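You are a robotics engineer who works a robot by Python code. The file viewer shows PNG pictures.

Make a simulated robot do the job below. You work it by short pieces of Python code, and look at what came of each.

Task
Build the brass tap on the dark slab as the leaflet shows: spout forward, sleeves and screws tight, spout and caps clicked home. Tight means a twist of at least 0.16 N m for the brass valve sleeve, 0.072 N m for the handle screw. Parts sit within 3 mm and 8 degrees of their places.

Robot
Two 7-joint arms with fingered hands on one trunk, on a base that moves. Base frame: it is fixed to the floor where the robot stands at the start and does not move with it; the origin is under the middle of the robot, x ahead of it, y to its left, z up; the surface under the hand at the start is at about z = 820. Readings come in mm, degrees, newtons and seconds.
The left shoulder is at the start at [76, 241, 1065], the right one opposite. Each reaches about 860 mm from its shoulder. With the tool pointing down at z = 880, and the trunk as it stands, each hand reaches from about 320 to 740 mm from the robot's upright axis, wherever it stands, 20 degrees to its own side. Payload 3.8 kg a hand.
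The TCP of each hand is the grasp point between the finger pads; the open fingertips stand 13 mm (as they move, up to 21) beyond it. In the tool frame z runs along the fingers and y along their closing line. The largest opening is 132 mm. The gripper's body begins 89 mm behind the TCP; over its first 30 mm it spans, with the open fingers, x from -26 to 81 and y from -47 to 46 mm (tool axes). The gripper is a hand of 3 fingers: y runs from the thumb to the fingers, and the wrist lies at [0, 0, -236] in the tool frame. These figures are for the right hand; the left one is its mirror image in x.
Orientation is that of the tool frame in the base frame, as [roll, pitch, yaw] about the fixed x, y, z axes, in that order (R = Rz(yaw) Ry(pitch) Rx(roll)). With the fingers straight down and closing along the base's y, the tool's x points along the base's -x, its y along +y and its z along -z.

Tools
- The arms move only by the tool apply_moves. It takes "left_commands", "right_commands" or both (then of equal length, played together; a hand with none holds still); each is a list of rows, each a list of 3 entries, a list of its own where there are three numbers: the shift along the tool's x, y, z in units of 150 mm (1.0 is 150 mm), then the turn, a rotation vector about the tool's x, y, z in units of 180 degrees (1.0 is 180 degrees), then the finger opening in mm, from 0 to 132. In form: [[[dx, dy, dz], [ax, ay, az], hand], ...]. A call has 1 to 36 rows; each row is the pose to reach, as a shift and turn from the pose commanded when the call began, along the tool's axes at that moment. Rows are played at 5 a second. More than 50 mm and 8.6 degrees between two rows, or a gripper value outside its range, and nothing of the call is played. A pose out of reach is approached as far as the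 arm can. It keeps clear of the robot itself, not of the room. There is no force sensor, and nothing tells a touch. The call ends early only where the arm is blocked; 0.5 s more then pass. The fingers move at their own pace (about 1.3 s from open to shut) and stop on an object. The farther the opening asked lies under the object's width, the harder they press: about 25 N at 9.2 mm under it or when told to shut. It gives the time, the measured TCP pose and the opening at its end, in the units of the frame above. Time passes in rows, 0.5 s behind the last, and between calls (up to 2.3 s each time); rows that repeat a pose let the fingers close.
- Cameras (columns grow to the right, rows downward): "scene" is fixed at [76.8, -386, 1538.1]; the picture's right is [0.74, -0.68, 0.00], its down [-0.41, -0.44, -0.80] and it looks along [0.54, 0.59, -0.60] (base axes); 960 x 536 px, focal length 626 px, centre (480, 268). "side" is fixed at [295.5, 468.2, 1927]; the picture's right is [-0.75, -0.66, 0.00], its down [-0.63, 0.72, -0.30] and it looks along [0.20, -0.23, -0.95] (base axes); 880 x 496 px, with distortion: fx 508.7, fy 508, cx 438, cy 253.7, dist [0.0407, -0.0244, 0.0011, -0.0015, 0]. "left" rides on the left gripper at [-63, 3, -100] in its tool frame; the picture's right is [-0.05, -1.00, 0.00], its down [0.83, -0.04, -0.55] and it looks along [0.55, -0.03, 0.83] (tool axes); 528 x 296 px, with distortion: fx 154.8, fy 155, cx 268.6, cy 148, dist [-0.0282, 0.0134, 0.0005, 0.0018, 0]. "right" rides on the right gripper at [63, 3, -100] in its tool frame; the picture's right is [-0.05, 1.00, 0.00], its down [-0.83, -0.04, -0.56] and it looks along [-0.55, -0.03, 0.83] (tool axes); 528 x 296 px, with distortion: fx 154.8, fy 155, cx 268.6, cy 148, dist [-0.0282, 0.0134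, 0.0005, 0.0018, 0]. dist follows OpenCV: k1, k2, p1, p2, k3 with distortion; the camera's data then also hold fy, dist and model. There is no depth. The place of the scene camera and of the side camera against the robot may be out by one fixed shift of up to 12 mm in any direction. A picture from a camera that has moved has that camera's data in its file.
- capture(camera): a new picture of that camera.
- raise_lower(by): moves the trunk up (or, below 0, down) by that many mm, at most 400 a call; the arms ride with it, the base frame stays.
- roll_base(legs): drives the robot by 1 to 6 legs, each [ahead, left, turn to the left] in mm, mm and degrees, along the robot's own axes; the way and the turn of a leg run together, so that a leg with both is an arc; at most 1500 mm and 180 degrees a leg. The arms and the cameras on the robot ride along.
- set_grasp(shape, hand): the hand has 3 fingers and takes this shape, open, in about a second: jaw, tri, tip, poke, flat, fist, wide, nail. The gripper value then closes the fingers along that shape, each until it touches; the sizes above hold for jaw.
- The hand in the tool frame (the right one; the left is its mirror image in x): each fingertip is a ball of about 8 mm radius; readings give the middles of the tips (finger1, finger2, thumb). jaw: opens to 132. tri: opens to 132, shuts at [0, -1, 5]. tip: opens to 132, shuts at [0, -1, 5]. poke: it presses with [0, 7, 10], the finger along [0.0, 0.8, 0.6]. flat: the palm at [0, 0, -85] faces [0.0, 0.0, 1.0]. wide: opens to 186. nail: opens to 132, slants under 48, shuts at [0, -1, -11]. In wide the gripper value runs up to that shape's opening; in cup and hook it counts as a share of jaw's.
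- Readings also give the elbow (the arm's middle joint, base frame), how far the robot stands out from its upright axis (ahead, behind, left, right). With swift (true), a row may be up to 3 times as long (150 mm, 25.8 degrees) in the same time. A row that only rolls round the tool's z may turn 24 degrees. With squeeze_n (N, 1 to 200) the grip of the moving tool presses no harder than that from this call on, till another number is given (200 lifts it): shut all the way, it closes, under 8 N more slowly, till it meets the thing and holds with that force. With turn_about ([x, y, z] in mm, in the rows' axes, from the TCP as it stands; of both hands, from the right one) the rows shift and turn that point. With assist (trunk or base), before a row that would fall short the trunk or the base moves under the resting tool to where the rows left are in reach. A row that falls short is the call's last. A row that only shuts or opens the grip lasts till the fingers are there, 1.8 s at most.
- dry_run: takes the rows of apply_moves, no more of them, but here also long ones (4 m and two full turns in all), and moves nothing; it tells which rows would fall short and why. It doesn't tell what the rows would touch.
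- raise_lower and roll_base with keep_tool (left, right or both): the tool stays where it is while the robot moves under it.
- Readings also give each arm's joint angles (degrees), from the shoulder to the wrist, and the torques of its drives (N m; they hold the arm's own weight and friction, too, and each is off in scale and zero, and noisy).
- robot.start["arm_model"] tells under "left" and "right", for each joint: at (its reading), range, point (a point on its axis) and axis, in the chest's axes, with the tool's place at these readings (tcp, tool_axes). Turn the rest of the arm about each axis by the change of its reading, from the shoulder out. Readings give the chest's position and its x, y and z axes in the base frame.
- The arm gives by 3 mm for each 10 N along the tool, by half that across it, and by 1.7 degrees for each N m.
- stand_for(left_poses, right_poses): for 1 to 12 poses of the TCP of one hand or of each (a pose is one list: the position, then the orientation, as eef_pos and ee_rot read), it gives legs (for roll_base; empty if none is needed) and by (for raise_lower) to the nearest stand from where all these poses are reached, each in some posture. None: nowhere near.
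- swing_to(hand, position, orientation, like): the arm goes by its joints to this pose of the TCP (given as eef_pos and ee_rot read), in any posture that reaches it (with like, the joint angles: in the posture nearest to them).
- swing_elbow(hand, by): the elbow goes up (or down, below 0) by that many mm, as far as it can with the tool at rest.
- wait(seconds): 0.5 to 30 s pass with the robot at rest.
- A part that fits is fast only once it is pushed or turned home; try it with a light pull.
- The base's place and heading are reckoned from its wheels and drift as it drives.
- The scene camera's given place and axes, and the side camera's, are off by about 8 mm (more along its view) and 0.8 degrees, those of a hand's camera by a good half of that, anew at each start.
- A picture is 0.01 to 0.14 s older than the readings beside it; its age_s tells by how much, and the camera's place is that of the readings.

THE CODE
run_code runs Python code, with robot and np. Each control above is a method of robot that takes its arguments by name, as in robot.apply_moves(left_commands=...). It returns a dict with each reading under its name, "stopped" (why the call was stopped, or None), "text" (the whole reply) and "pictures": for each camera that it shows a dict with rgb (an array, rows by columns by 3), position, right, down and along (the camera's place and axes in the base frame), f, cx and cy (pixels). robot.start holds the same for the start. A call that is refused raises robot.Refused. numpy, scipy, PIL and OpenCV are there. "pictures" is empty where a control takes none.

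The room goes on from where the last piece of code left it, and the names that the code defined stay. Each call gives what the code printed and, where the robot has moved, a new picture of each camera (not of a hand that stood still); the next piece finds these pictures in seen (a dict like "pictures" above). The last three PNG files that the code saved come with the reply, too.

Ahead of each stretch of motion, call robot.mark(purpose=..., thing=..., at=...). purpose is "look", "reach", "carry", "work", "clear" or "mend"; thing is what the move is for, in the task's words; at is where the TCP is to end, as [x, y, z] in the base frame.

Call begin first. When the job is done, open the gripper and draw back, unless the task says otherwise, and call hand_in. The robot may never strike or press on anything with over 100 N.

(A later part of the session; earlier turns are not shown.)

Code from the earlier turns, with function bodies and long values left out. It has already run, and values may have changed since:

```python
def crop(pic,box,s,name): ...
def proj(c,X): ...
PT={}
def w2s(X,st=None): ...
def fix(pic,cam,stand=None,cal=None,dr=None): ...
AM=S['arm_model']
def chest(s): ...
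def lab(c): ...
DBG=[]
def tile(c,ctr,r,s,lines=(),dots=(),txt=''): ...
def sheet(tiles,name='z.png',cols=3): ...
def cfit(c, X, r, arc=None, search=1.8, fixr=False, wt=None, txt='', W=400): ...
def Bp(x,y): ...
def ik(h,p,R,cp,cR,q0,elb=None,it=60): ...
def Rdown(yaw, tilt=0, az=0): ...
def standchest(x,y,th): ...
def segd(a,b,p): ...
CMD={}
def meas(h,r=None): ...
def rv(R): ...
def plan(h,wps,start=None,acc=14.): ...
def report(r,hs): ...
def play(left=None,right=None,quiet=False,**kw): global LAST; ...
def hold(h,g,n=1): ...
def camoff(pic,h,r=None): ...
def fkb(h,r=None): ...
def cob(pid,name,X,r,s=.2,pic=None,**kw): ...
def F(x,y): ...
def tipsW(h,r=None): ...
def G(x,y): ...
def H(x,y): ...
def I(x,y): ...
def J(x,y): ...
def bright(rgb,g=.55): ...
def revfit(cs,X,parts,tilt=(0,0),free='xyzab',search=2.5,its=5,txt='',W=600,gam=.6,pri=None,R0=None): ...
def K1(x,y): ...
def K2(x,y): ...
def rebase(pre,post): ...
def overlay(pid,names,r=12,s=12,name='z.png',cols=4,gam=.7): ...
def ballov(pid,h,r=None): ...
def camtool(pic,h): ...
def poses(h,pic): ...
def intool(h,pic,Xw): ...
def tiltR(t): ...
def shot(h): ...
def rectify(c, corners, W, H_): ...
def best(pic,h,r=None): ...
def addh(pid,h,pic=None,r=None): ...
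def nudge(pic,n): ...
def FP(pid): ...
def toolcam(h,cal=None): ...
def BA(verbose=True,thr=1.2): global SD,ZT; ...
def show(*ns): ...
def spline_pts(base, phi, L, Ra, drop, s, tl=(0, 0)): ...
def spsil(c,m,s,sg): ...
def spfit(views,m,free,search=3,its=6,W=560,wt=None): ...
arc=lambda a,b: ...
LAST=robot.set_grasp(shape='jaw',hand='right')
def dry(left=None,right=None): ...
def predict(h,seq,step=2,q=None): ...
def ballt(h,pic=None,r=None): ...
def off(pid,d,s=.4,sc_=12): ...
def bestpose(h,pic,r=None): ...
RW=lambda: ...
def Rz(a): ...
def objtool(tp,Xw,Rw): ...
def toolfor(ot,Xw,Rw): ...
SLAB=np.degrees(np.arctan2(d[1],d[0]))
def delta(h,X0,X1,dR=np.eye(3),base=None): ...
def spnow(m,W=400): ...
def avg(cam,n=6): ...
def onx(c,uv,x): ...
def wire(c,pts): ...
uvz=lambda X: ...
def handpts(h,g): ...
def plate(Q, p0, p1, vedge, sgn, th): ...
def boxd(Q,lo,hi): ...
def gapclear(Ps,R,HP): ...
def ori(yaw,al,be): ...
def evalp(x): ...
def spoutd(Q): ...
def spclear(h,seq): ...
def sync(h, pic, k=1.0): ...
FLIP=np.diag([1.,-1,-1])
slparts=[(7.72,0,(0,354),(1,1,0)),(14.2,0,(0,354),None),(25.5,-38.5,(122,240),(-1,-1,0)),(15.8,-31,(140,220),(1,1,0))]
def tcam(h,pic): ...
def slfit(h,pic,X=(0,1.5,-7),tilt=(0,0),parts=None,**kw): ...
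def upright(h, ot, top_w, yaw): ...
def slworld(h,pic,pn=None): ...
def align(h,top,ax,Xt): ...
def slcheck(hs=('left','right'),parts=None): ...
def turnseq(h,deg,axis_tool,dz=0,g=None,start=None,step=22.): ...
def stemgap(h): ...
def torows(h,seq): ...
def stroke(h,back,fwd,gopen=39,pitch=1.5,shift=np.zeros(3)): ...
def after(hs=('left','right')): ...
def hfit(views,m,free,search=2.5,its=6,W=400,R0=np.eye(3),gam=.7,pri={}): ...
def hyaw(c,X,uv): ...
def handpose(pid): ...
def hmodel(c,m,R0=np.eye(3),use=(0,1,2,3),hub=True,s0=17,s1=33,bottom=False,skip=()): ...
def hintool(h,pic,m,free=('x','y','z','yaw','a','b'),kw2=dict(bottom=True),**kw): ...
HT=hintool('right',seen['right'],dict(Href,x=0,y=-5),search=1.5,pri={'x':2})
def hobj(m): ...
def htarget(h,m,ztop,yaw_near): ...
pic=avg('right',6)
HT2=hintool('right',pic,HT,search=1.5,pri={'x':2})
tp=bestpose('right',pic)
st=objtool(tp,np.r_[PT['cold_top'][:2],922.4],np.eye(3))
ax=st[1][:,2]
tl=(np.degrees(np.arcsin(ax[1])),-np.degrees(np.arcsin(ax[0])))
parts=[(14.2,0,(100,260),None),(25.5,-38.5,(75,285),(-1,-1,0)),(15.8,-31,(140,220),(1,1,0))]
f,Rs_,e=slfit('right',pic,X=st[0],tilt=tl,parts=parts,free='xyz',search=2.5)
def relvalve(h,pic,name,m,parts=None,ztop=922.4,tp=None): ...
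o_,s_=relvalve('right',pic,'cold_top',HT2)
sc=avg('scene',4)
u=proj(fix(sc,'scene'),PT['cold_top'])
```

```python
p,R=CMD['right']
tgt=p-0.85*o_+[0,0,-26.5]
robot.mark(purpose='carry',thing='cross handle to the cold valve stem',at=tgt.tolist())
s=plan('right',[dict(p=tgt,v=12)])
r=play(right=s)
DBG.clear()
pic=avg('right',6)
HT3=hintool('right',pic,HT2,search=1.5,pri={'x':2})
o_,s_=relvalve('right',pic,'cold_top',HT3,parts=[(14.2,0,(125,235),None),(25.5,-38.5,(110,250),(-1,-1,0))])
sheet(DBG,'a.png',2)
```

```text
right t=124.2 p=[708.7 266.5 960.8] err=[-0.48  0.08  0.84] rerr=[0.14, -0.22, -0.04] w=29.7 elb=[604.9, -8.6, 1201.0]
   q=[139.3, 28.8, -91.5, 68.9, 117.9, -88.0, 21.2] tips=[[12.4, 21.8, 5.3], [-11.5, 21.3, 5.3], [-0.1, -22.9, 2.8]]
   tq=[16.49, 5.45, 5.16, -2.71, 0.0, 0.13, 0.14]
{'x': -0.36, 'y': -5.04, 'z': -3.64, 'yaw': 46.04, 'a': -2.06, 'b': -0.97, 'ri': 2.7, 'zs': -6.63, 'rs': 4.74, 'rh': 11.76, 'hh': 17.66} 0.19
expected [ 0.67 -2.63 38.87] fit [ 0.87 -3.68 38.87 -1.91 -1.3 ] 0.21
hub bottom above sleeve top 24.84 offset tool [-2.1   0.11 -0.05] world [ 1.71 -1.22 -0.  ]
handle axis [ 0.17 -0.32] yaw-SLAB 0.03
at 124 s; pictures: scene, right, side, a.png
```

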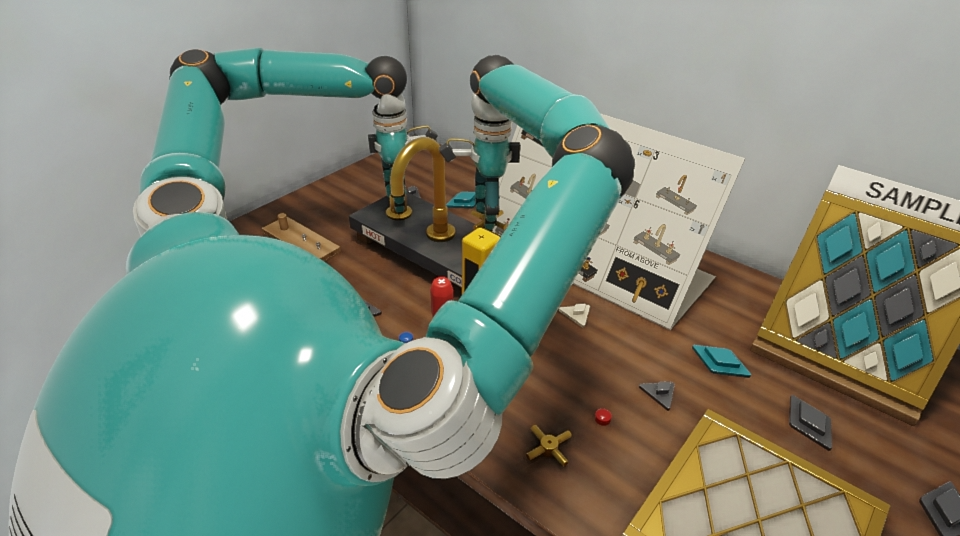

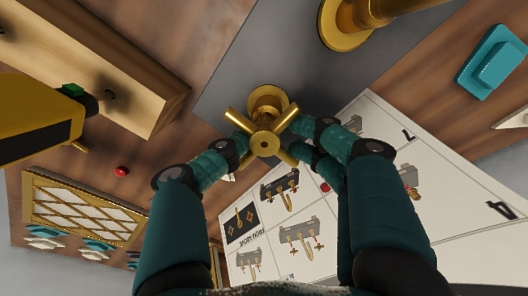

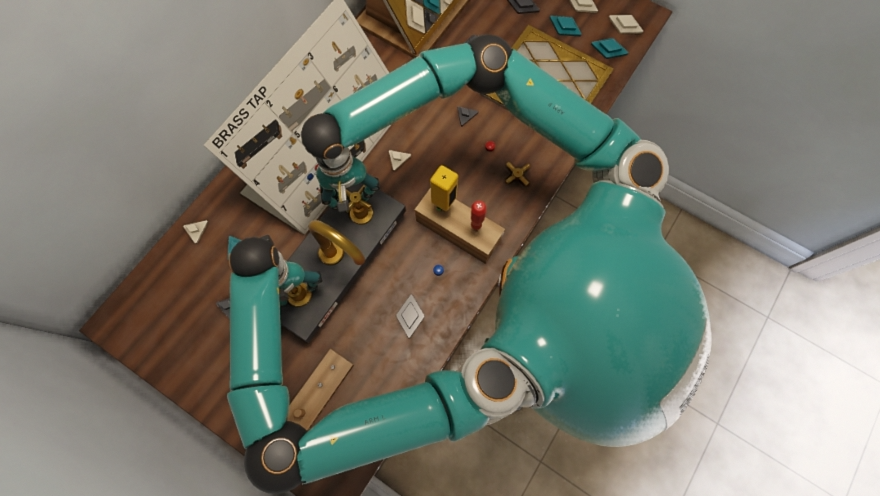

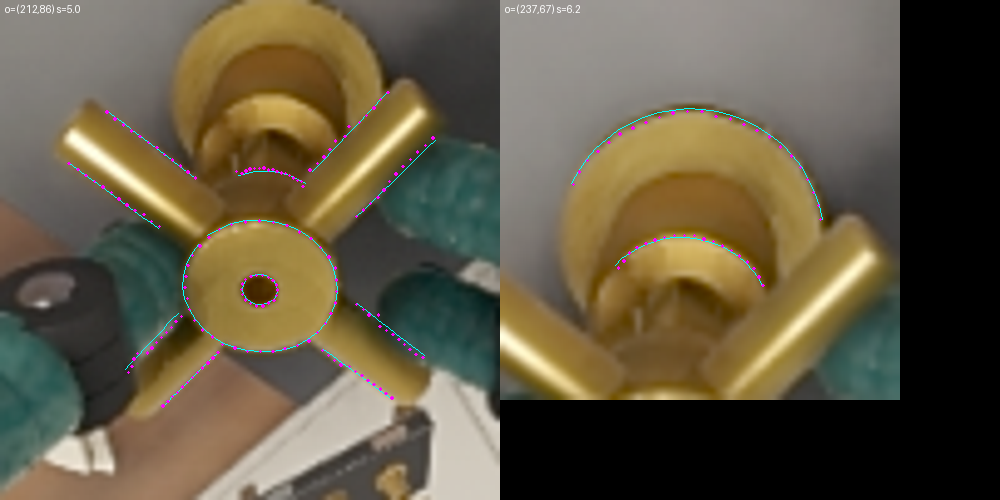

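```python
p,R=CMD['right']
p1=p+[-1.3,0.9,-1.5]; p2=p1+[0,0,-7.5]
robot.mark(purpose='carry',thing='cross handle onto the cold valve stem',at=p2.tolist())
s=[(p1,R,0),(p1+[0,0,-2],R,0),(p1+[0,0,-4.5],R,0),(p2,R,0)]
r=play(right=s)
DBG.clear()
pic=avg('right',6)
HT4=hintool('right',pic,HT3,search=1.5,pri={'x':2})
o_,s_=relvalve('right',pic,'cold_top',HT4,parts=[(14.2,0,(125,235),None),(25.5,-38.5,(110,250),(-1,-1,0))])
sheet(DBG,'a.png',2)
```

```text
right t=125.4 p=[707.5 269.1 950.5] err=[-0.38  1.78 -0.46] rerr=[0.08, -0.3, -0.14] w=29.4 elb=[607.0, -4.4, 1198.5]
   q=[138.5, 28.8, -91.6, 70.1, 117.1, -86.9, 22.1] tips=[[12.4, 21.8, 5.3], [-11.5, 21.3, 5.3], [-0.1, -22.9, 2.8]]
   tq=[15.17, 5.87, 4.97, -2.44, 0.17, -0.16, 0.16]
{'x': -0.41, 'y': -4.85, 'z': -3.83, 'yaw': 46.25, 'a': -2.58, 'b': -2.2, 'ri': 2.7, 'zs': -6.63, 'rs': 4.74, 'rh': 11.76, 'hh': 17.66} 0.2
expected [-1.49 -3.75 27.62] fit [-1.98 -3.61 27.62 -1.87 -1.23] 0.12
hub bottom above sleeve top 13.84 offset tool [ 0.6  -0.    0.01] world [-0.47  0.37  0.  ]
handle axis [-1.2   0.05] yaw-SLAB 0.21
at 125 s; pictures: scene, right, side, a.png
```

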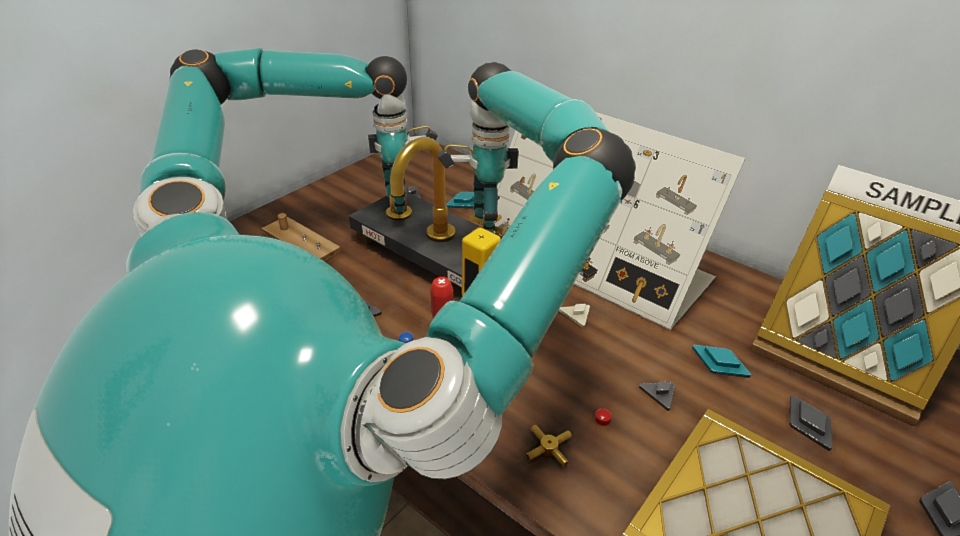

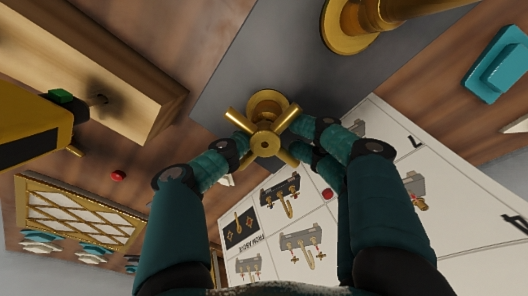

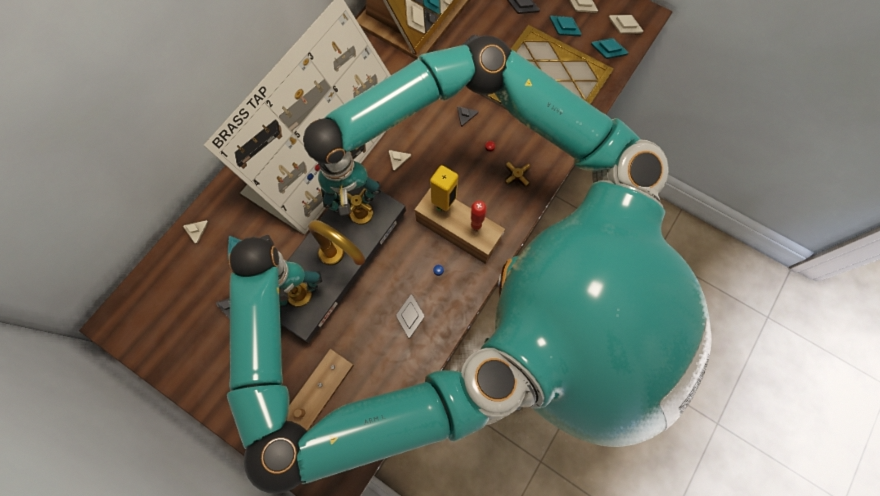

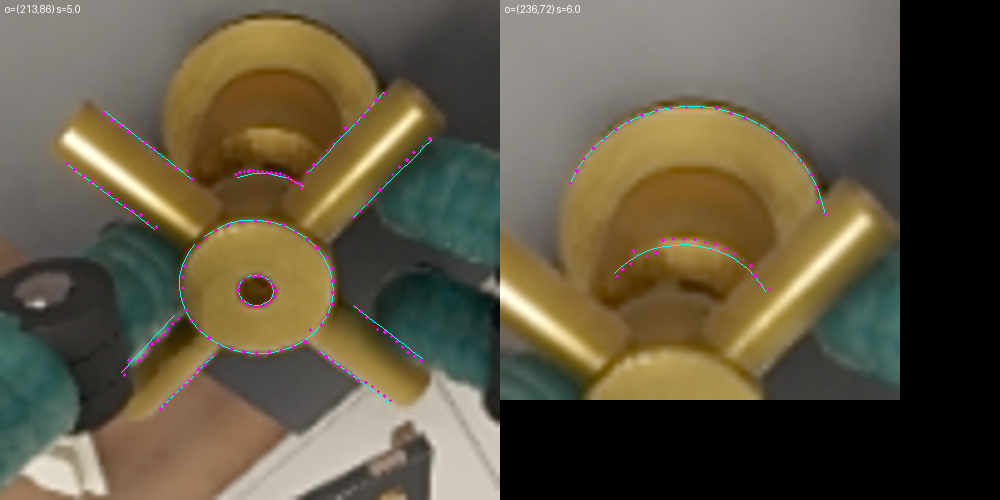

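```python
p,R=CMD['right']
p2=p+[0.2,-0.2,-10]
robot.mark(purpose='work',thing='press the cross handle home on the cold stem',at=p2.tolist())
s=[(p+(p2-p)*k,R,0) for k in (.3,.6,.85,1)]
r=play(right=s)
DBG.clear()
pic=avg('right',6)
HT5=hintool('right',pic,HT4,search=1.5,pri={'x':2})
o_,s_=relvalve('right',pic,'cold_top',HT5,parts=[(25.5,-38.5,(110,250),(-1,-1,0))])
sheet(DBG,'a.png',2)
```

```text
right t=126.3 p=[708.5 269.3 941.8] err=[0.42 2.18 0.84] rerr=[0.14, -0.22, -0.04] w=28.9 elb=[607.3, -7.7, 1190.3]
   q=[137.6, 28.7, -91.7, 70.5, 116.5, -86.1, 22.2] tips=[[12.4, 21.8, 5.3], [-11.5, 21.3, 5.3], [0.2, -23.1, 4.8]]
   tq=[14.12, 6.29, 4.03, -3.66, -0.44, -0.24, 0.02]
{'x': -0.43, 'y': -5.16, 'z': -3.27, 'yaw': 44.98, 'a': -2.3, 'b': -2.67, 'ri': 2.7, 'zs': -6.63, 'rs': 4.74, 'rh': 11.76, 'hh': 17.66} 0.2
expected [-0.66 -4.35 19.86] fit [-1.38 -4.16 19.86 -1.84 -1.31] 0.04
hub bottom above sleeve top 5.52 offset tool [ 0.01 -0.11  0.  ] world [-0.08 -0.08  0.  ]
handle axis [-1.35  0.48] yaw-SLAB -0.98
at 126 s; pictures: scene, right, side, a.png
```

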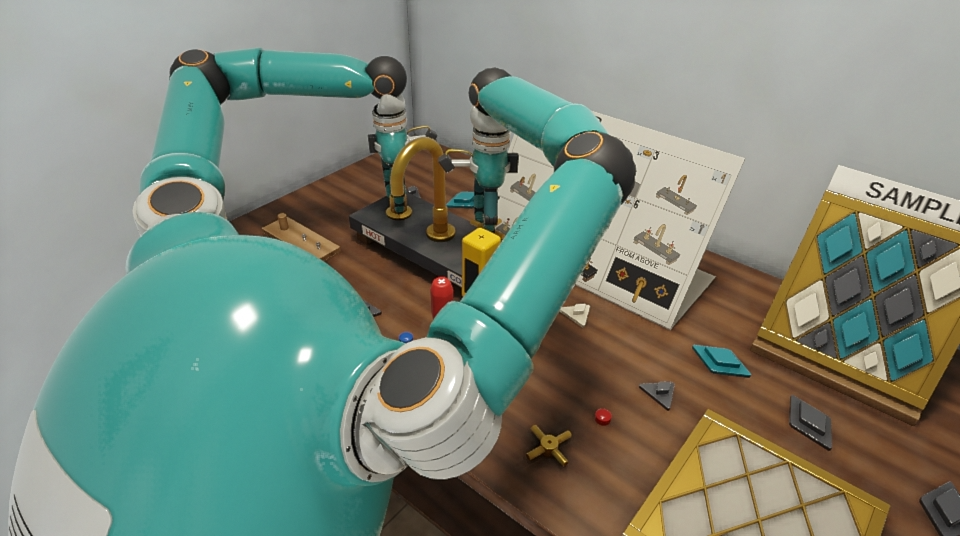

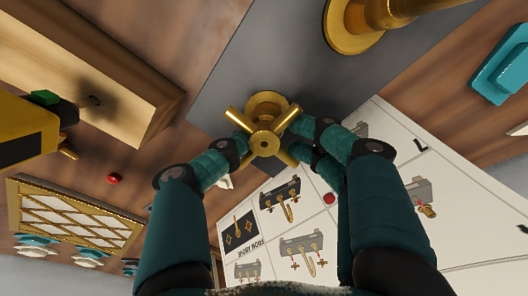

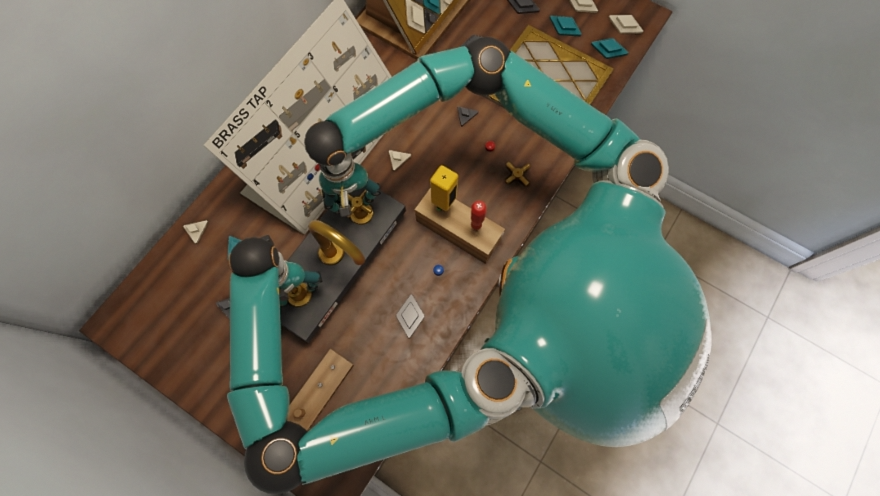

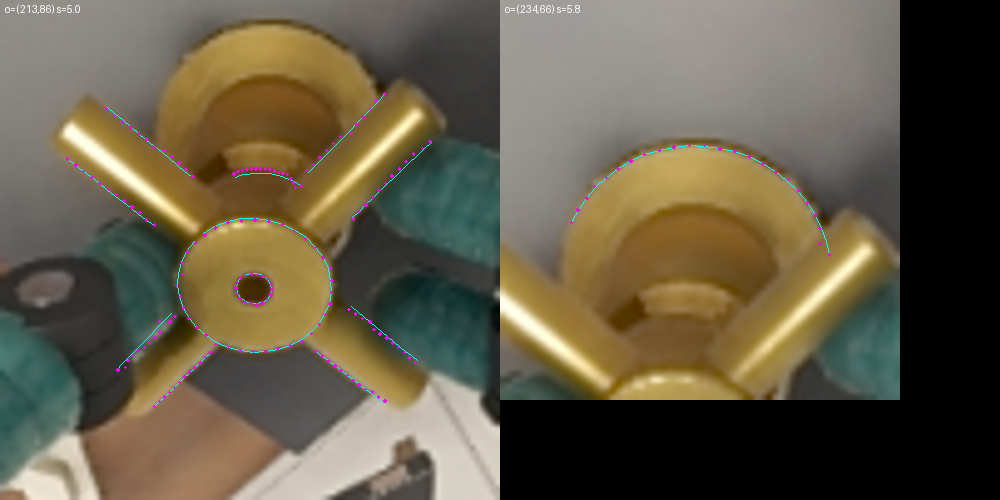

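```python
p,R=CMD['right']
p2=p+[0,0,-3.5]
robot.mark(purpose='work',thing='press the cross handle home on the cold stem',at=p2.tolist())
s=[(p+(p2-p)*k,R,0) for k in (.5,1)]
r=play(right=s)
DBG.clear()
pic=avg('right',6)
HT6=hintool('right',pic,HT5,search=1.5,pri={'x':2})
o_,s_=relvalve('right',pic,'cold_top',HT6,parts=[(25.5,-38.5,(110,250),(-1,-1,0))])
sheet(DBG,'a.png',2)
```

```text
right t=127.3 p=[706.  266.8 937.8] err=[-2.08 -0.32  0.34] rerr=[-0.08, -0.17, -0.04] w=26.6 elb=[609.6, -9.3, 1191.3]
   q=[137.3, 28.8, -91.9, 71.0, 116.3, -85.9, 22.5] tips=[[11.7, 17.8, 3.8], [-12.9, 19.4, 3.7], [-0.1, -20.9, 2.1]]
   tq=[15.29, 6.59, 5.53, -2.88, -0.22, 0.81, 0.1]
{'x': 0.69, 'y': -5.18, 'z': -8.72, 'yaw': 48.32, 'a': -12.35, 'b': -3.62, 'ri': 2.7, 'zs': -6.63, 'rs': 4.74, 'rh': 11.76, 'hh': 17.66} 0.25
expected [-0.46 -2.21 15.86] fit [-1.7  -2.5  15.86 -2.03 -1.17] 0.04
hub bottom above sleeve top 7.35 offset tool [ 1.14  1.36 -0.03] world [-0.04  1.77  0.  ]
handle axis [-8.28 -6.53] yaw-SLAB 1.86
at 127 s; pictures: scene, right, side, a.png
```

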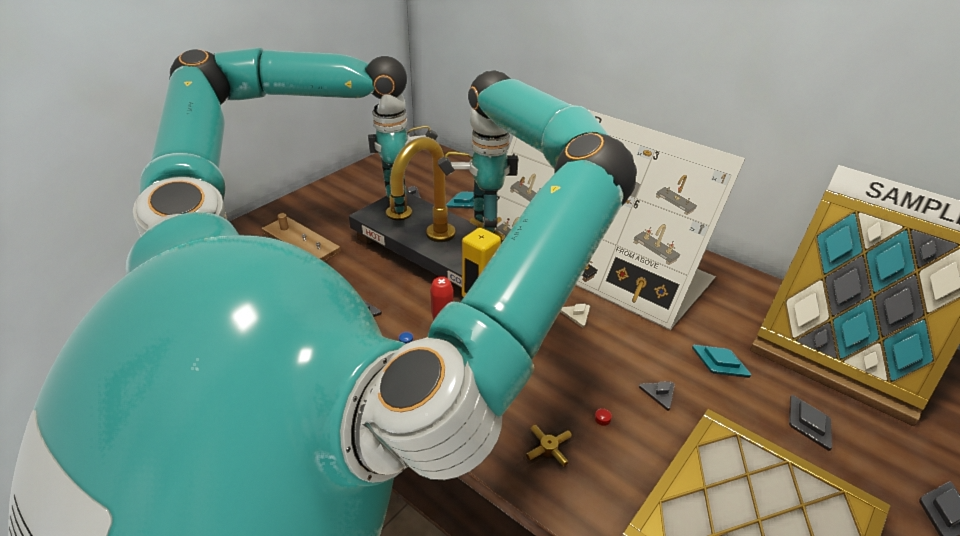

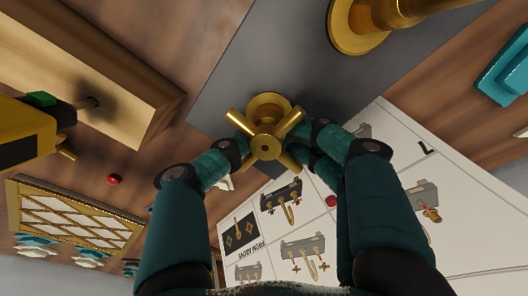

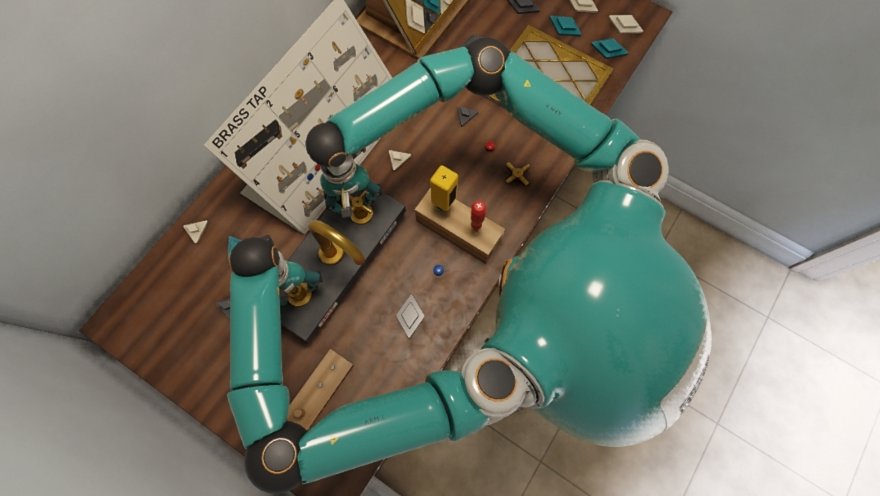

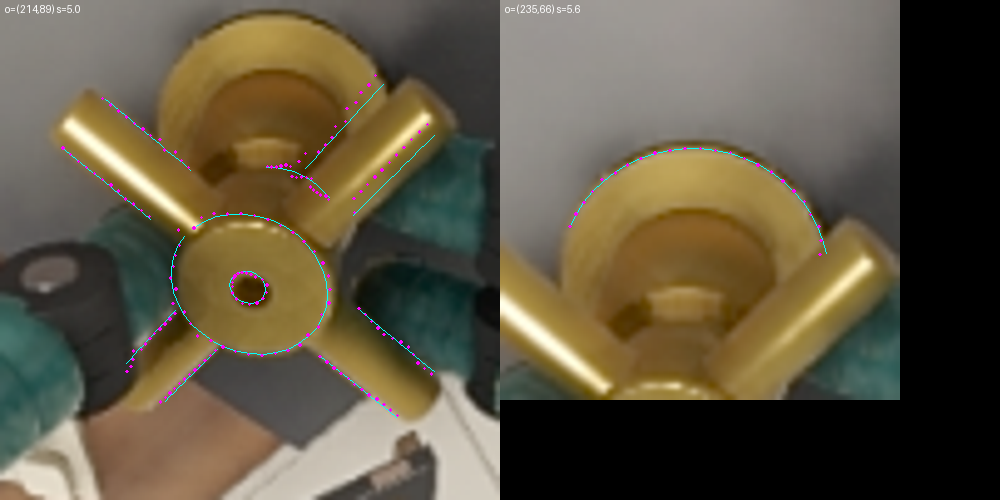

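```python
DBG.clear()
m=dict(HT5,z=-7.3,x=-0.9,y=-3.6,a=-2,b=-1.2)
HT6=hintool('right',pic,m,free=('x','y','z','yaw'),search=2.5)
o_,s_=relvalve('right',pic,'cold_top',HT6,parts=[(25.5,-38.5,(110,250),(-1,-1,0))])
sheet(DBG,'a.png',2)
c_,R_=chest(LAST); print(c_,R_)
for h in ('left','right'):
    q,err,W=ik(h,*CMD[h],c_,R_,np.array(LAST[h+'_joint angles'],float)); print(h,np.round(W))
print([ (j['range']) for j in robot.start['arm_model']['left']['joints']] if 'joints' in robot.start['arm_model']['left'] else robot.start['arm_model']['left'].keys())
```

```text
{'x': 0.62, 'y': -3.94, 'z': -9.68, 'yaw': 43.81, 'a': -2.0, 'b': -1.2, 'ri': 2.7, 'zs': -6.63, 'rs': 4.74, 'rh': 11.76, 'hh': 17.66} 0.3
expected [-0.46 -2.21 15.86] fit [-1.7  -2.5  15.86 -2.03 -1.17] 0.04
hub bottom above sleeve top 7.96 offset tool [ 1.79 -0.53  0.06] world [-1.74  0.7   0.  ]
handle axis [0.   0.04] yaw-SLAB -2.17
[ 243.5  152.6 1066.6] [[ 0.88 -0.1   0.46]
 [ 0.09  1.    0.05]
 [-0.46  0.    0.89]]
left [[ 244.  327. 1057.]
 [ 267.  390. 1075.]
 [ 308.  474. 1100.]
 [ 429.  658. 1159.]
 [ 520.  617. 1161.]
 [ 673.  485. 1151.]
 [ 673.  485. 1096.]]
right [[ 278.  -19. 1057.]
 [ 312.  -74. 1081.]
 [ 402.  -63. 1115.]
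 [ 610.   -8. 1189.]
 [ 662.   76. 1192.]
 [ 718.  270. 1174.]
 [ 716.  269. 1119.]]
dict_keys(['at', 'range', 'point', 'axis', 'slides', 'tcp', 'tool_axes'])
at 127 s; pictures: a.png
```

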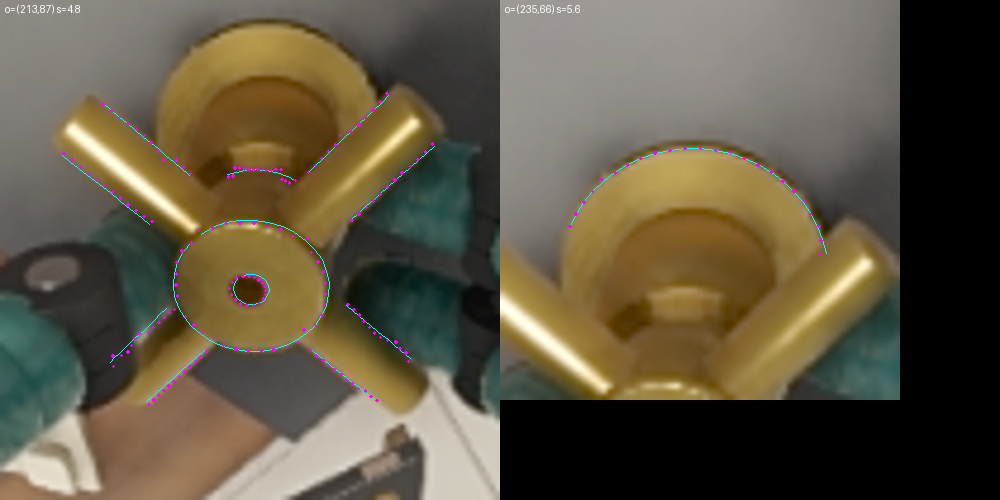

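```python
def cyld(Q,c,r,ztop):
    d=np.hypot(Q[:,0]-c[0],Q[:,1]-c[1])-r; dz=Q[:,2]-ztop
    return np.where((d>0)&(dz>0),np.hypot(d,dz),np.maximum(d,dz))
OBS={'yellow':(w2s([569.5,140.4,0]),32,1046),'red':(w2s([487.7,130.7,0]),15,1016),'peg':(w2s([506,652,0]),12,861),
     'hot':(w2s(PT['hot_top']),15,944),'cold':(w2s(PT['cold_top']),40,947)}
def armpts(h,W,p,R,g,extra=None):
    A=[np.r_[W[1]*(1-t)+W[3]*t,50] for t in np.linspace(0,1,10)]+[np.r_[W[3]*(1-t)+W[5]*t,48-12*t] for t in np.linspace(0,1,10)]
    HP=handpts(h,max(g,10))
    if extra is not None: HP=np.vstack([HP,extra])
    return np.vstack([np.array(A),np.c_[p+HP[:,:3]@R.T,HP[:,3]]])
def armclear(h,seq,q=None,extra=None,skip=(),pr=True):
    c_,R_=chest(LAST); q=np.array(LAST[h+'_joint angles'],float) if q is None else q; best_={}; AP=[]; qs=[]; er=0
    for i,(p,R,g) in enumerate(seq):
        q,err,W=ik(h,p,R,c_,R_,q); A=armpts(h,W,p,R,g,extra); AP.append(A); qs.append(q); er=max(er,err)
        D={k:(cyld(A,*v)-A[:,3]).min() for k,v in OBS.items() if k not in skip}
        D['spout']=(spoutd(A[:,:3])-A[:,3]).min(); D['wall']=(766+.13*(A[:,0]-352)-A[:,1]-A[:,3]).min()
        for k,d in D.items():
            if k not in best_ or d<best_[k][0]: best_[k]=(round(float(d)),i)
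    if pr: print(h,len(seq),'rows',best_,'ikerr',round(er,1),'\n   end elbow',W[3].round(),'q',q.round(),'\n   qmin',np.min(qs,0).round(),'qmax',np.max(qs,0).round())
    return AP,q
def mutual(A,B):
    N=max(len(A),len(B)); out=[]
    for i in range(N):
        a,b=A[min(i,len(A)-1)],B[min(i,len(B)-1)]
        out.append((np.linalg.norm(a[:,None,:3]-b[None,:,:3],axis=-1)-a[:,None,3]-b[None,:,3]).min())
    return np.round(out)
print(AM['left']['range'],AM['right']['range'])
pR,RR=CMD['right']; pL,RL=CMD['left']
sR=[(pR,RR,46)]+plan('right',[dict(p=pR+[0,0,55],g=46,b=25,v=25),dict(p=[715,120,1010],R=Rdown(52),b=80),dict(p=[660,-200,1010],R=Rdown(30),b=80),dict(p=[600,-380,980],R=Rdown(10))])
AR,qR=armclear('right',sR)
for yaw in (80.1+45,80.1-45,80.1-135):
    Rg=Rdown(yaw); pg=w2s([511.2,-62.8,836])-Rg@[0,-4.5,0]
    sL=plan('left',[dict(p=pL+[0,0,75],g=50,b=30,v=30),dict(p=[520,440,1080],R=Rdown(52+(yaw-52)*.25),b=80),dict(p=[510,200,1100],R=Rdown(52+(yaw-52)*.6),b=60),dict(p=[510,10,1090],R=Rdown(52+(yaw-52)*.85),b=60),dict(p=pg+[0,0,110],R=Rg,b=40),dict(p=pg+[0,0,45])])
    print('yaw',yaw); AL,qL=armclear('left',sL); print(mutual(AL,AR))
```

```text
[[-66.0, 170.0], [-23.0, 147.0], [-147.0, 147.0], [2.0, 144.0], [-164.0, 164.0], [-115.0, 115.0], [-172.0, 172.0]] [[-66.0, 170.0], [-23.0, 147.0], [-147.0, 147.0], [2.0, 144.0], [-164.0, 164.0], [-115.0, 115.0], [-172.0, 172.0]]
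right 22 rows {'yellow': (62, 5), 'red': (149, 0), 'peg': (385, 0), 'hot': (155, 0), 'cold': (-21, 0), 'spout': (27, 2), 'wall': (474, 0)} ikerr 0.0 
   end elbow [ 312. -393. 1136.] q [ 137.  127.  -96.  101.  102. -105.   -2.] 
   qmin [ 137.   29.  -96.   68.  102. -105.   -2.] qmax [141. 127. -90. 111. 119. -86.  22.]
yaw 125.1
left 25 rows {'yellow': (44, 15), 'red': (66, 15), 'peg': (207, 0), 'hot': (11, 1), 'cold': (130, 0), 'spout': (36, 4), 'wall': (52, 6)} ikerr 0.0 
   end elbow [ 501.  220. 1228.] q [155.   2. -98.  81. -52.  65.  38.] 
   qmin [121.   2. -98.  79. -75.  65. -81.] qmax [164.  93. -75. 123. -44. 105.  38.]
[107. 105. 101. 104. 126. 162. 198. 223. 231. 226. 220. 214. 209. 203. 198. 189. 172. 148. 126. 112. 106. 107. 113. 115. 115.]
yaw 35.099999999999994
left 25 rows {'yellow': (37, 15), 'red': (68, 14), 'peg': (207, 0), 'hot': (11, 1), 'cold': (130, 0), 'spout': (39, 9), 'wall': (52, 6)} ikerr 0.0 
   end elbow [ 525.  230. 1194.] q [147.   2. -90.  79. -63.  73. -48.] 
   qmin [121.   2. -90.  78. -75.  73. -81.] qmax [158.  93. -72. 123. -47. 105. -46.]
[107. 105. 101. 105. 121. 150. 182. 204. 212. 210. 208. 205. 203. 199. 185. 156. 132. 112.  99.  97. 105. 114. 121. 121. 121.]
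yaw -54.900000000000006
left 25 rows {'yellow': (38, 14), 'red': (66, 15), 'peg': (207, 0), 'hot': (11, 1), 'cold': (130, 0), 'spout': (37, 8), 'wall': (52, 6)} ikerr 0.0 
   end elbow [ 539.  231. 1153.] q [ 139.    0.  -81.   78.  -74.   81. -135.] 
   qmin [ 121.    0.  -85.   76.  -75.   81. -136.] qmax [152.  93. -67. 123. -48. 106. -80.]
[107. 105. 101. 106. 113. 140. 172. 197. 209. 210. 210. 211. 212. 213. 195. 169. 147. 126. 106.  91.  84.  88.  99. 109. 112.]
at 127 s; pictures: none, as the robot has not moved
```

```python
yaw=35.1
Rg=Rdown(yaw); pg=w2s([511.2,-62.8,836])-Rg@[0,-4.5,0]
sL=plan('left',[dict(p=pL+[0,0,75],g=50,b=30,v=30),dict(p=[520,440,1080],R=Rdown(48),b=80),dict(p=[505,200,1103],R=Rdown(42),b=60),dict(p=[508,10,1092],R=Rdown(37),b=60),dict(p=pg+[0,0,110],R=Rg,b=40),dict(p=pg+[0,0,40])])
ok=dry(left=sL,right=sR)
if ok:
    robot.mark(purpose='clear',thing='let go of the cold handle',at=sR[-1][0].tolist())
    k=1
    r=play(right=sR[:k],quiet=True)
    robot.mark(purpose='reach',thing='second cross handle (right hand draws back)',at=sL[-1][0].tolist())
    r=play(left=sL,right=sR[k:])
```

```text
every row is in reach
left t=133.9 p=[518.2 -58.2 876. ] err=[0.03 0.83 0.  ] rerr=[0.16, 0.12, 0.1] w=49.0 elb=[528.0, 228.8, 1188.3]
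   q=[145.2, 1.8, -89.5, 79.4, -64.5, 73.2, -47.8] tips=[[-12.9, 33.3, 5.8], [11.6, 32.3, 6.3], [-0.4, -34.5, 4.3]]
   tq=[10.93, 8.23, 4.98, -1.97, -0.16, -0.05, 0.04]
right t=133.9 p=[ 597.1 -381.   980.9] err=[-2.9 -1.   0.9] rerr=[0.13, -0.18, -0.0] w=46.6 elb=[310.2, -391.8, 1136.0]
   q=[137.8, 127.2, -96.3, 100.8, 101.4, -104.6, -1.8] tips=[[11.6, 30.8, 5.0], [-12.9, 30.7, 5.2], [0.1, -32.6, 4.1]]
   tq=[2.69, -3.94, 5.76, -1.55, -0.02, 0.21, 0.12]
at 134 s; pictures: scene, right, left, side
```

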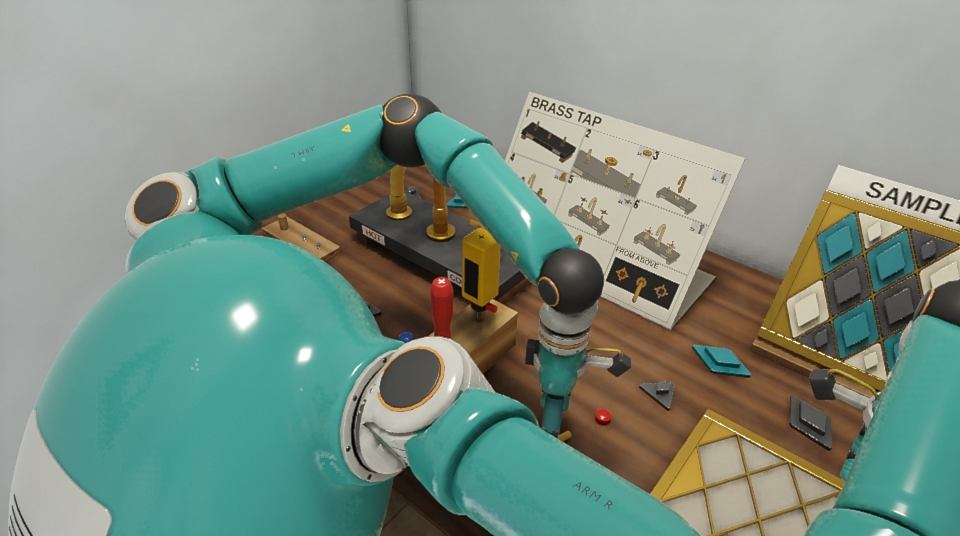

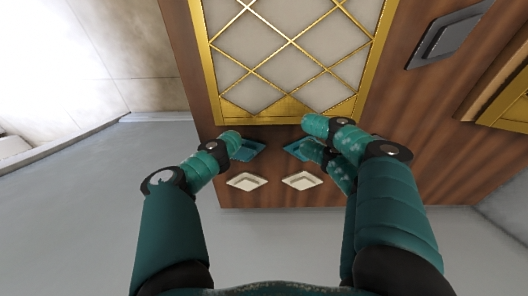

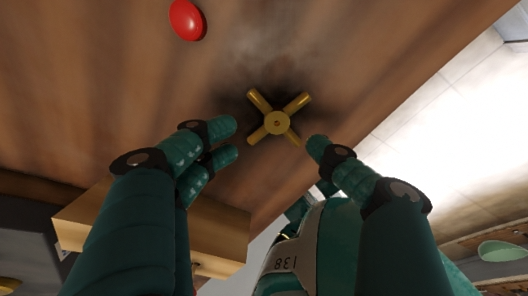

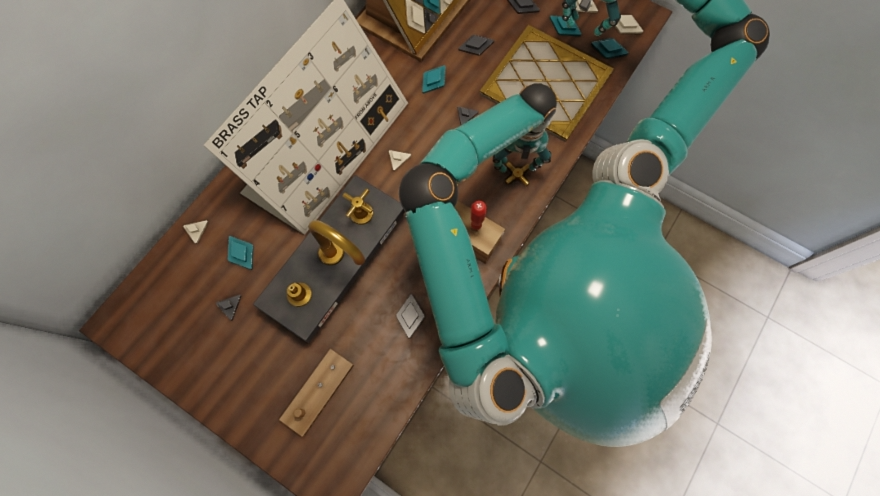

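```python
DBG.clear()
pic=avg('left',6); picH1=pic
tp=bestpose('left',pic); tpH1=tp
o,Ro=objtool(tp,[511.2,-62.8,838.6],Rz(80.1))
def mk(o,Ro):
    ax=Ro[:,2]; a,b=np.degrees(np.arcsin(ax[1])),-np.degrees(np.arcsin(ax[0]))
    Y=(tiltR((a,b))@FLIP).T@Ro
    return dict(HT,x=o[0],y=o[1],z=o[2],a=a,b=b,yaw=np.degrees(np.arctan2(Y[1,0],Y[0,0])))
m0=mk(o,Ro); print({k:round(float(v),2) for k,v in m0.items()})
m1=hintool('left',pic,m0,free=('x','y','yaw'),search=2.5)
m2=hintool('left',pic,m1,free=('x','y','z','yaw'),search=1.5)
sheet(DBG,'a.png',2)
crop(dict(rgb=bright(pic['rgb'],.7)),(155,0,225,55),12,'b.png')
sd=avg('side',6)
u=proj(fix(sd,'side'),PT['cold_top'])
crop(dict(rgb=bright(sd['rgb'],.7)),(int(u[0]-30),int(u[1]-25),int(u[0]+30),int(u[1]+30)),14,'c.png')
```

```text
{'x': -1.18, 'y': -5.61, 'z': 37.34, 'yaw': -45.14, 'a': 0.01, 'b': -0.19, 'ri': 2.7, 'zs': -6.63, 'rs': 4.74, 'rh': 11.76, 'hh': 17.66}
{'x': -0.61, 'y': -5.38, 'z': 37.34, 'yaw': -45.15, 'a': 0.01, 'b': -0.19, 'ri': 2.7, 'zs': -6.63, 'rs': 4.74, 'rh': 11.76, 'hh': 17.66} 0.1
{'x': -0.67, 'y': -5.37, 'z': 37.21, 'yaw': -45.16, 'a': 0.01, 'b': -0.19, 'ri': 2.7, 'zs': -6.63, 'rs': 4.74, 'rh': 11.76, 'hh': 17.66} 0.09
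at 134 s; pictures: a.png, b.png, c.png
```

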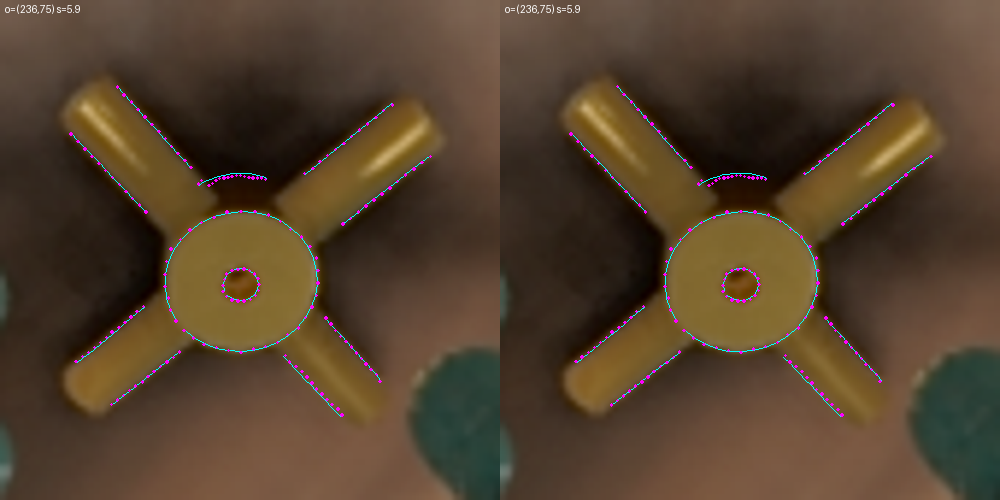

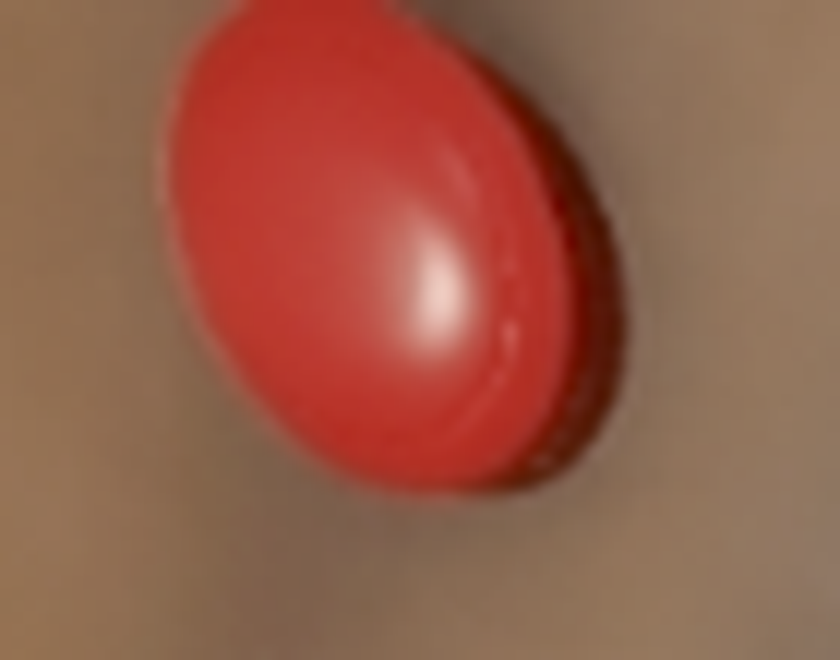

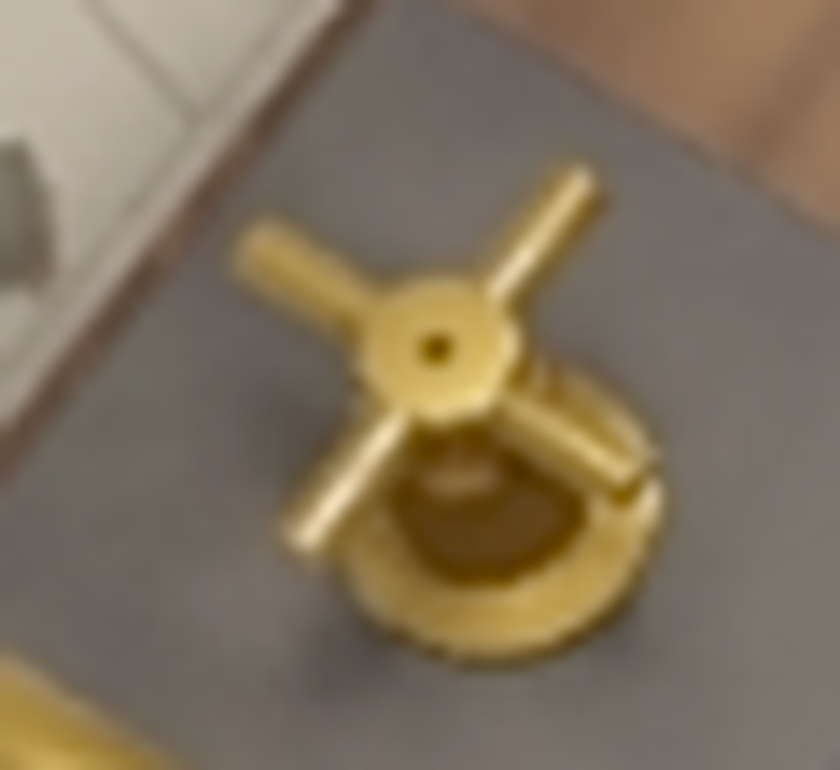

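```python
p,R=CMD['left']
pg=p+R@[-0.3,-0.6,0]+[0,0,-40.5]
robot.mark(purpose='reach',thing='second cross handle',at=pg.tolist())
s=plan('left',[dict(p=pg,v=18)]); s+=[(s[-1][0],s[-1][1],0)]*2
r=play(left=s,squeeze_n=10)
DBG.clear()
pic=avg('left',6); picH1b=pic; tpH1b=bestpose('left',pic)
m0=dict(m2,x=-0.3,y=-5.0,z=-3.3)
HL=hintool('left',pic,m0,search=2.5,pri={'x':2})
sheet(DBG,'a.png',2)
```

```text
left t=136.6 p=[518.3 -59.8 836.4] err=[ 0.44 -0.18  0.9 ] rerr=[0.16, 0.12, 0.1] w=28.2 elb=[532.4, 226.4, 1162.9]
   q=[142.0, -0.5, -92.5, 79.2, -67.4, 69.9, -46.8] tips=[[-11.5, 22.1, 5.4], [12.1, 22.0, 5.3], [0.0, -23.9, 3.8]]
   tq=[11.16, 7.83, 5.61, -1.95, -0.06, 0.03, 0.0]
{'x': 1.14, 'y': -5.45, 'z': -2.44, 'yaw': -46.34, 'a': 1.15, 'b': 0.66, 'ri': 2.7, 'zs': -6.63, 'rs': 4.74, 'rh': 11.76, 'hh': 17.66} 0.17
at 137 s; pictures: scene, left, side, a.png
```

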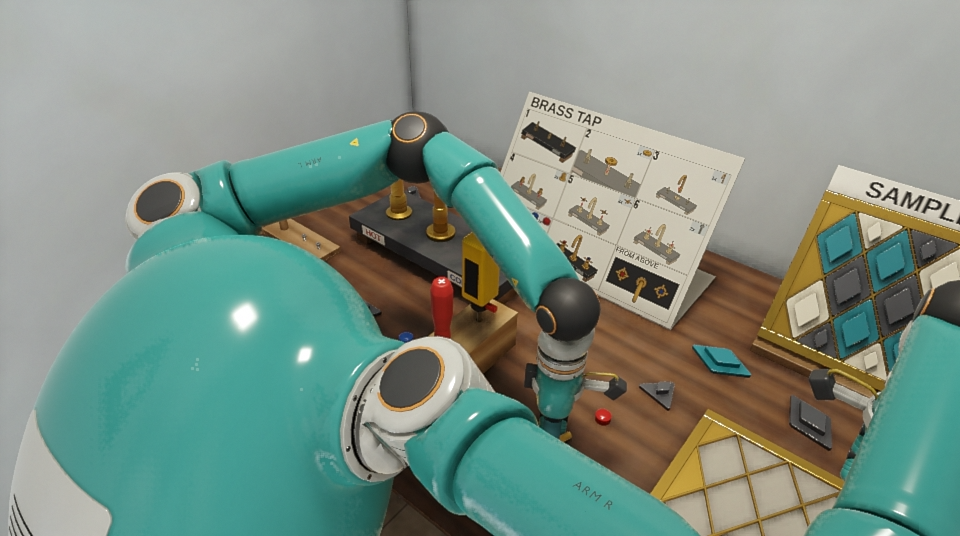

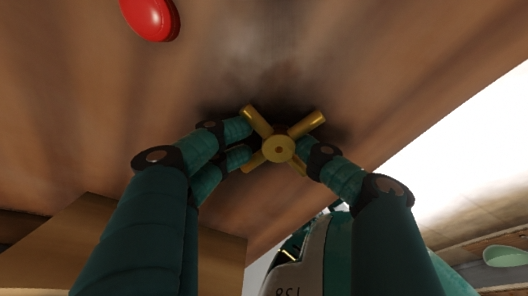

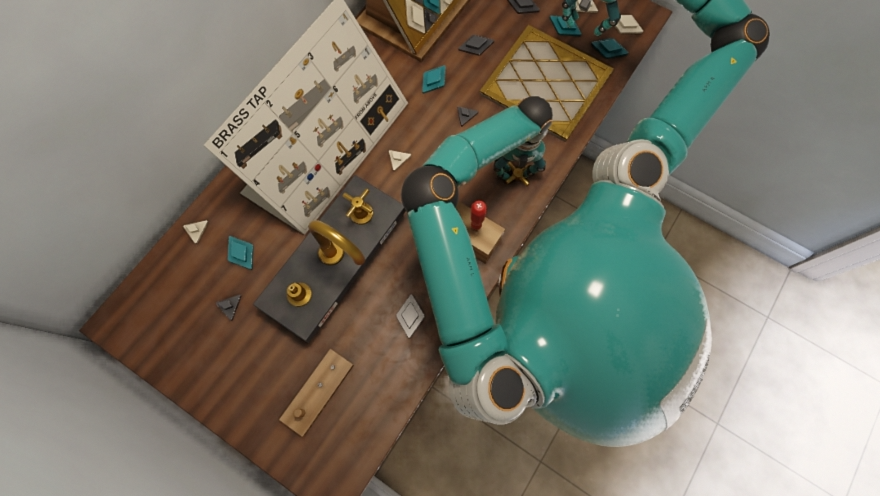

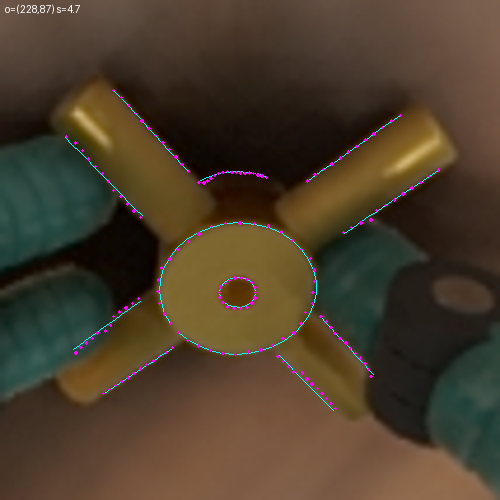

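```python
ex=np.array([[34*np.cos(a),-5+34*np.sin(a),4,6] for a in np.radians([45,135,225,315])]+[[0,-5,4,13]])
p,R=CMD['left']
mm=dict(HL,a=HL['a']-0.3,b=HL['b']-0.3)
pt,Rt=htarget('left',mm,942.8+17.66+12,52)
print(pt,Rt)
sL=plan('left',[dict(p=p+[0,0,120],b=40,v=35),dict(p=[508,10,1097],R=Rdown(37),b=60),dict(p=[505,200,1105],R=Rdown(42),b=60),dict(p=[520,450,1080],R=Rdown(48),b=80),dict(p=pt+[0,0,45],R=Rt,b=30),dict(p=pt,v=16)])
AL,q=armclear('left',sL,extra=ex)
if dry(left=sL):
    robot.mark(purpose='carry',thing='second cross handle to the hot valve stem',at=pt.tolist())
    r=play(left=sL)
    DBG.clear()
    pic=avg('left',6)
    HL2=hintool('left',pic,HL,search=2,pri={'x':2})
    o_,s_=relvalve('left',pic,'hot_top',HL2,parts=[(14.2,0,(115,245),None),(25.5,-38.5,(100,260),(-1,-1,0))])
    sheet(DBG,'a.png',2)
```

```text
[680.59 486.81 970.11] [[-0.81  0.59  0.01]
 [ 0.59  0.81  0.01]
 [-0.01  0.01 -1.  ]]
left 27 rows {'yellow': (46, 0), 'red': (69, 10), 'peg': (220, 26), 'hot': (9, 26), 'cold': (141, 26), 'spout': (45, 16), 'wall': (52, 19)} ikerr 0.0 
   end elbow [ 430.  650. 1176.] q [126.  84. -83. 100. -73.  94. -87.] 
   qmin [126.  -0. -92.  77. -73.  70. -87.] qmax [158.  93. -72. 123. -46. 106. -46.]
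every row is in reach
left t=142.3 p=[681.5 488.3 969.6] err=[ 0.91  1.49 -0.51] rerr=[0.06, 0.16, 0.05] w=27.6 elb=[435.0, 651.6, 1174.9]
   q=[123.7, 83.4, -81.0, 100.5, -73.6, 94.2, -86.8] tips=[[-11.5, 22.1, 5.4], [12.1, 22.0, 5.3], [0.0, -23.9, 3.8]]
   tq=[11.41, 2.31, 6.58, -1.36, -0.06, -0.02, -0.01]
{'x': 1.18, 'y': -5.47, 'z': -2.35, 'yaw': -46.48, 'a': 0.82, 'b': 0.22, 'ri': 2.7, 'zs': -6.63, 'rs': 4.74, 'rh': 11.76, 'hh': 17.66} 0.15
expected [ 1.   -8.32 46.5 ] fit [ 2.09 -8.27 46.5   0.86  0.2 ] 0.2
hub bottom above sleeve top 31.23 offset tool [-0.73  2.08  0.03] world [1.81 1.25 0.  ]
handle axis [-0.01 -0.05] yaw-SLAB -0.09
at 142 s; pictures: scene, left, side, a.png
```

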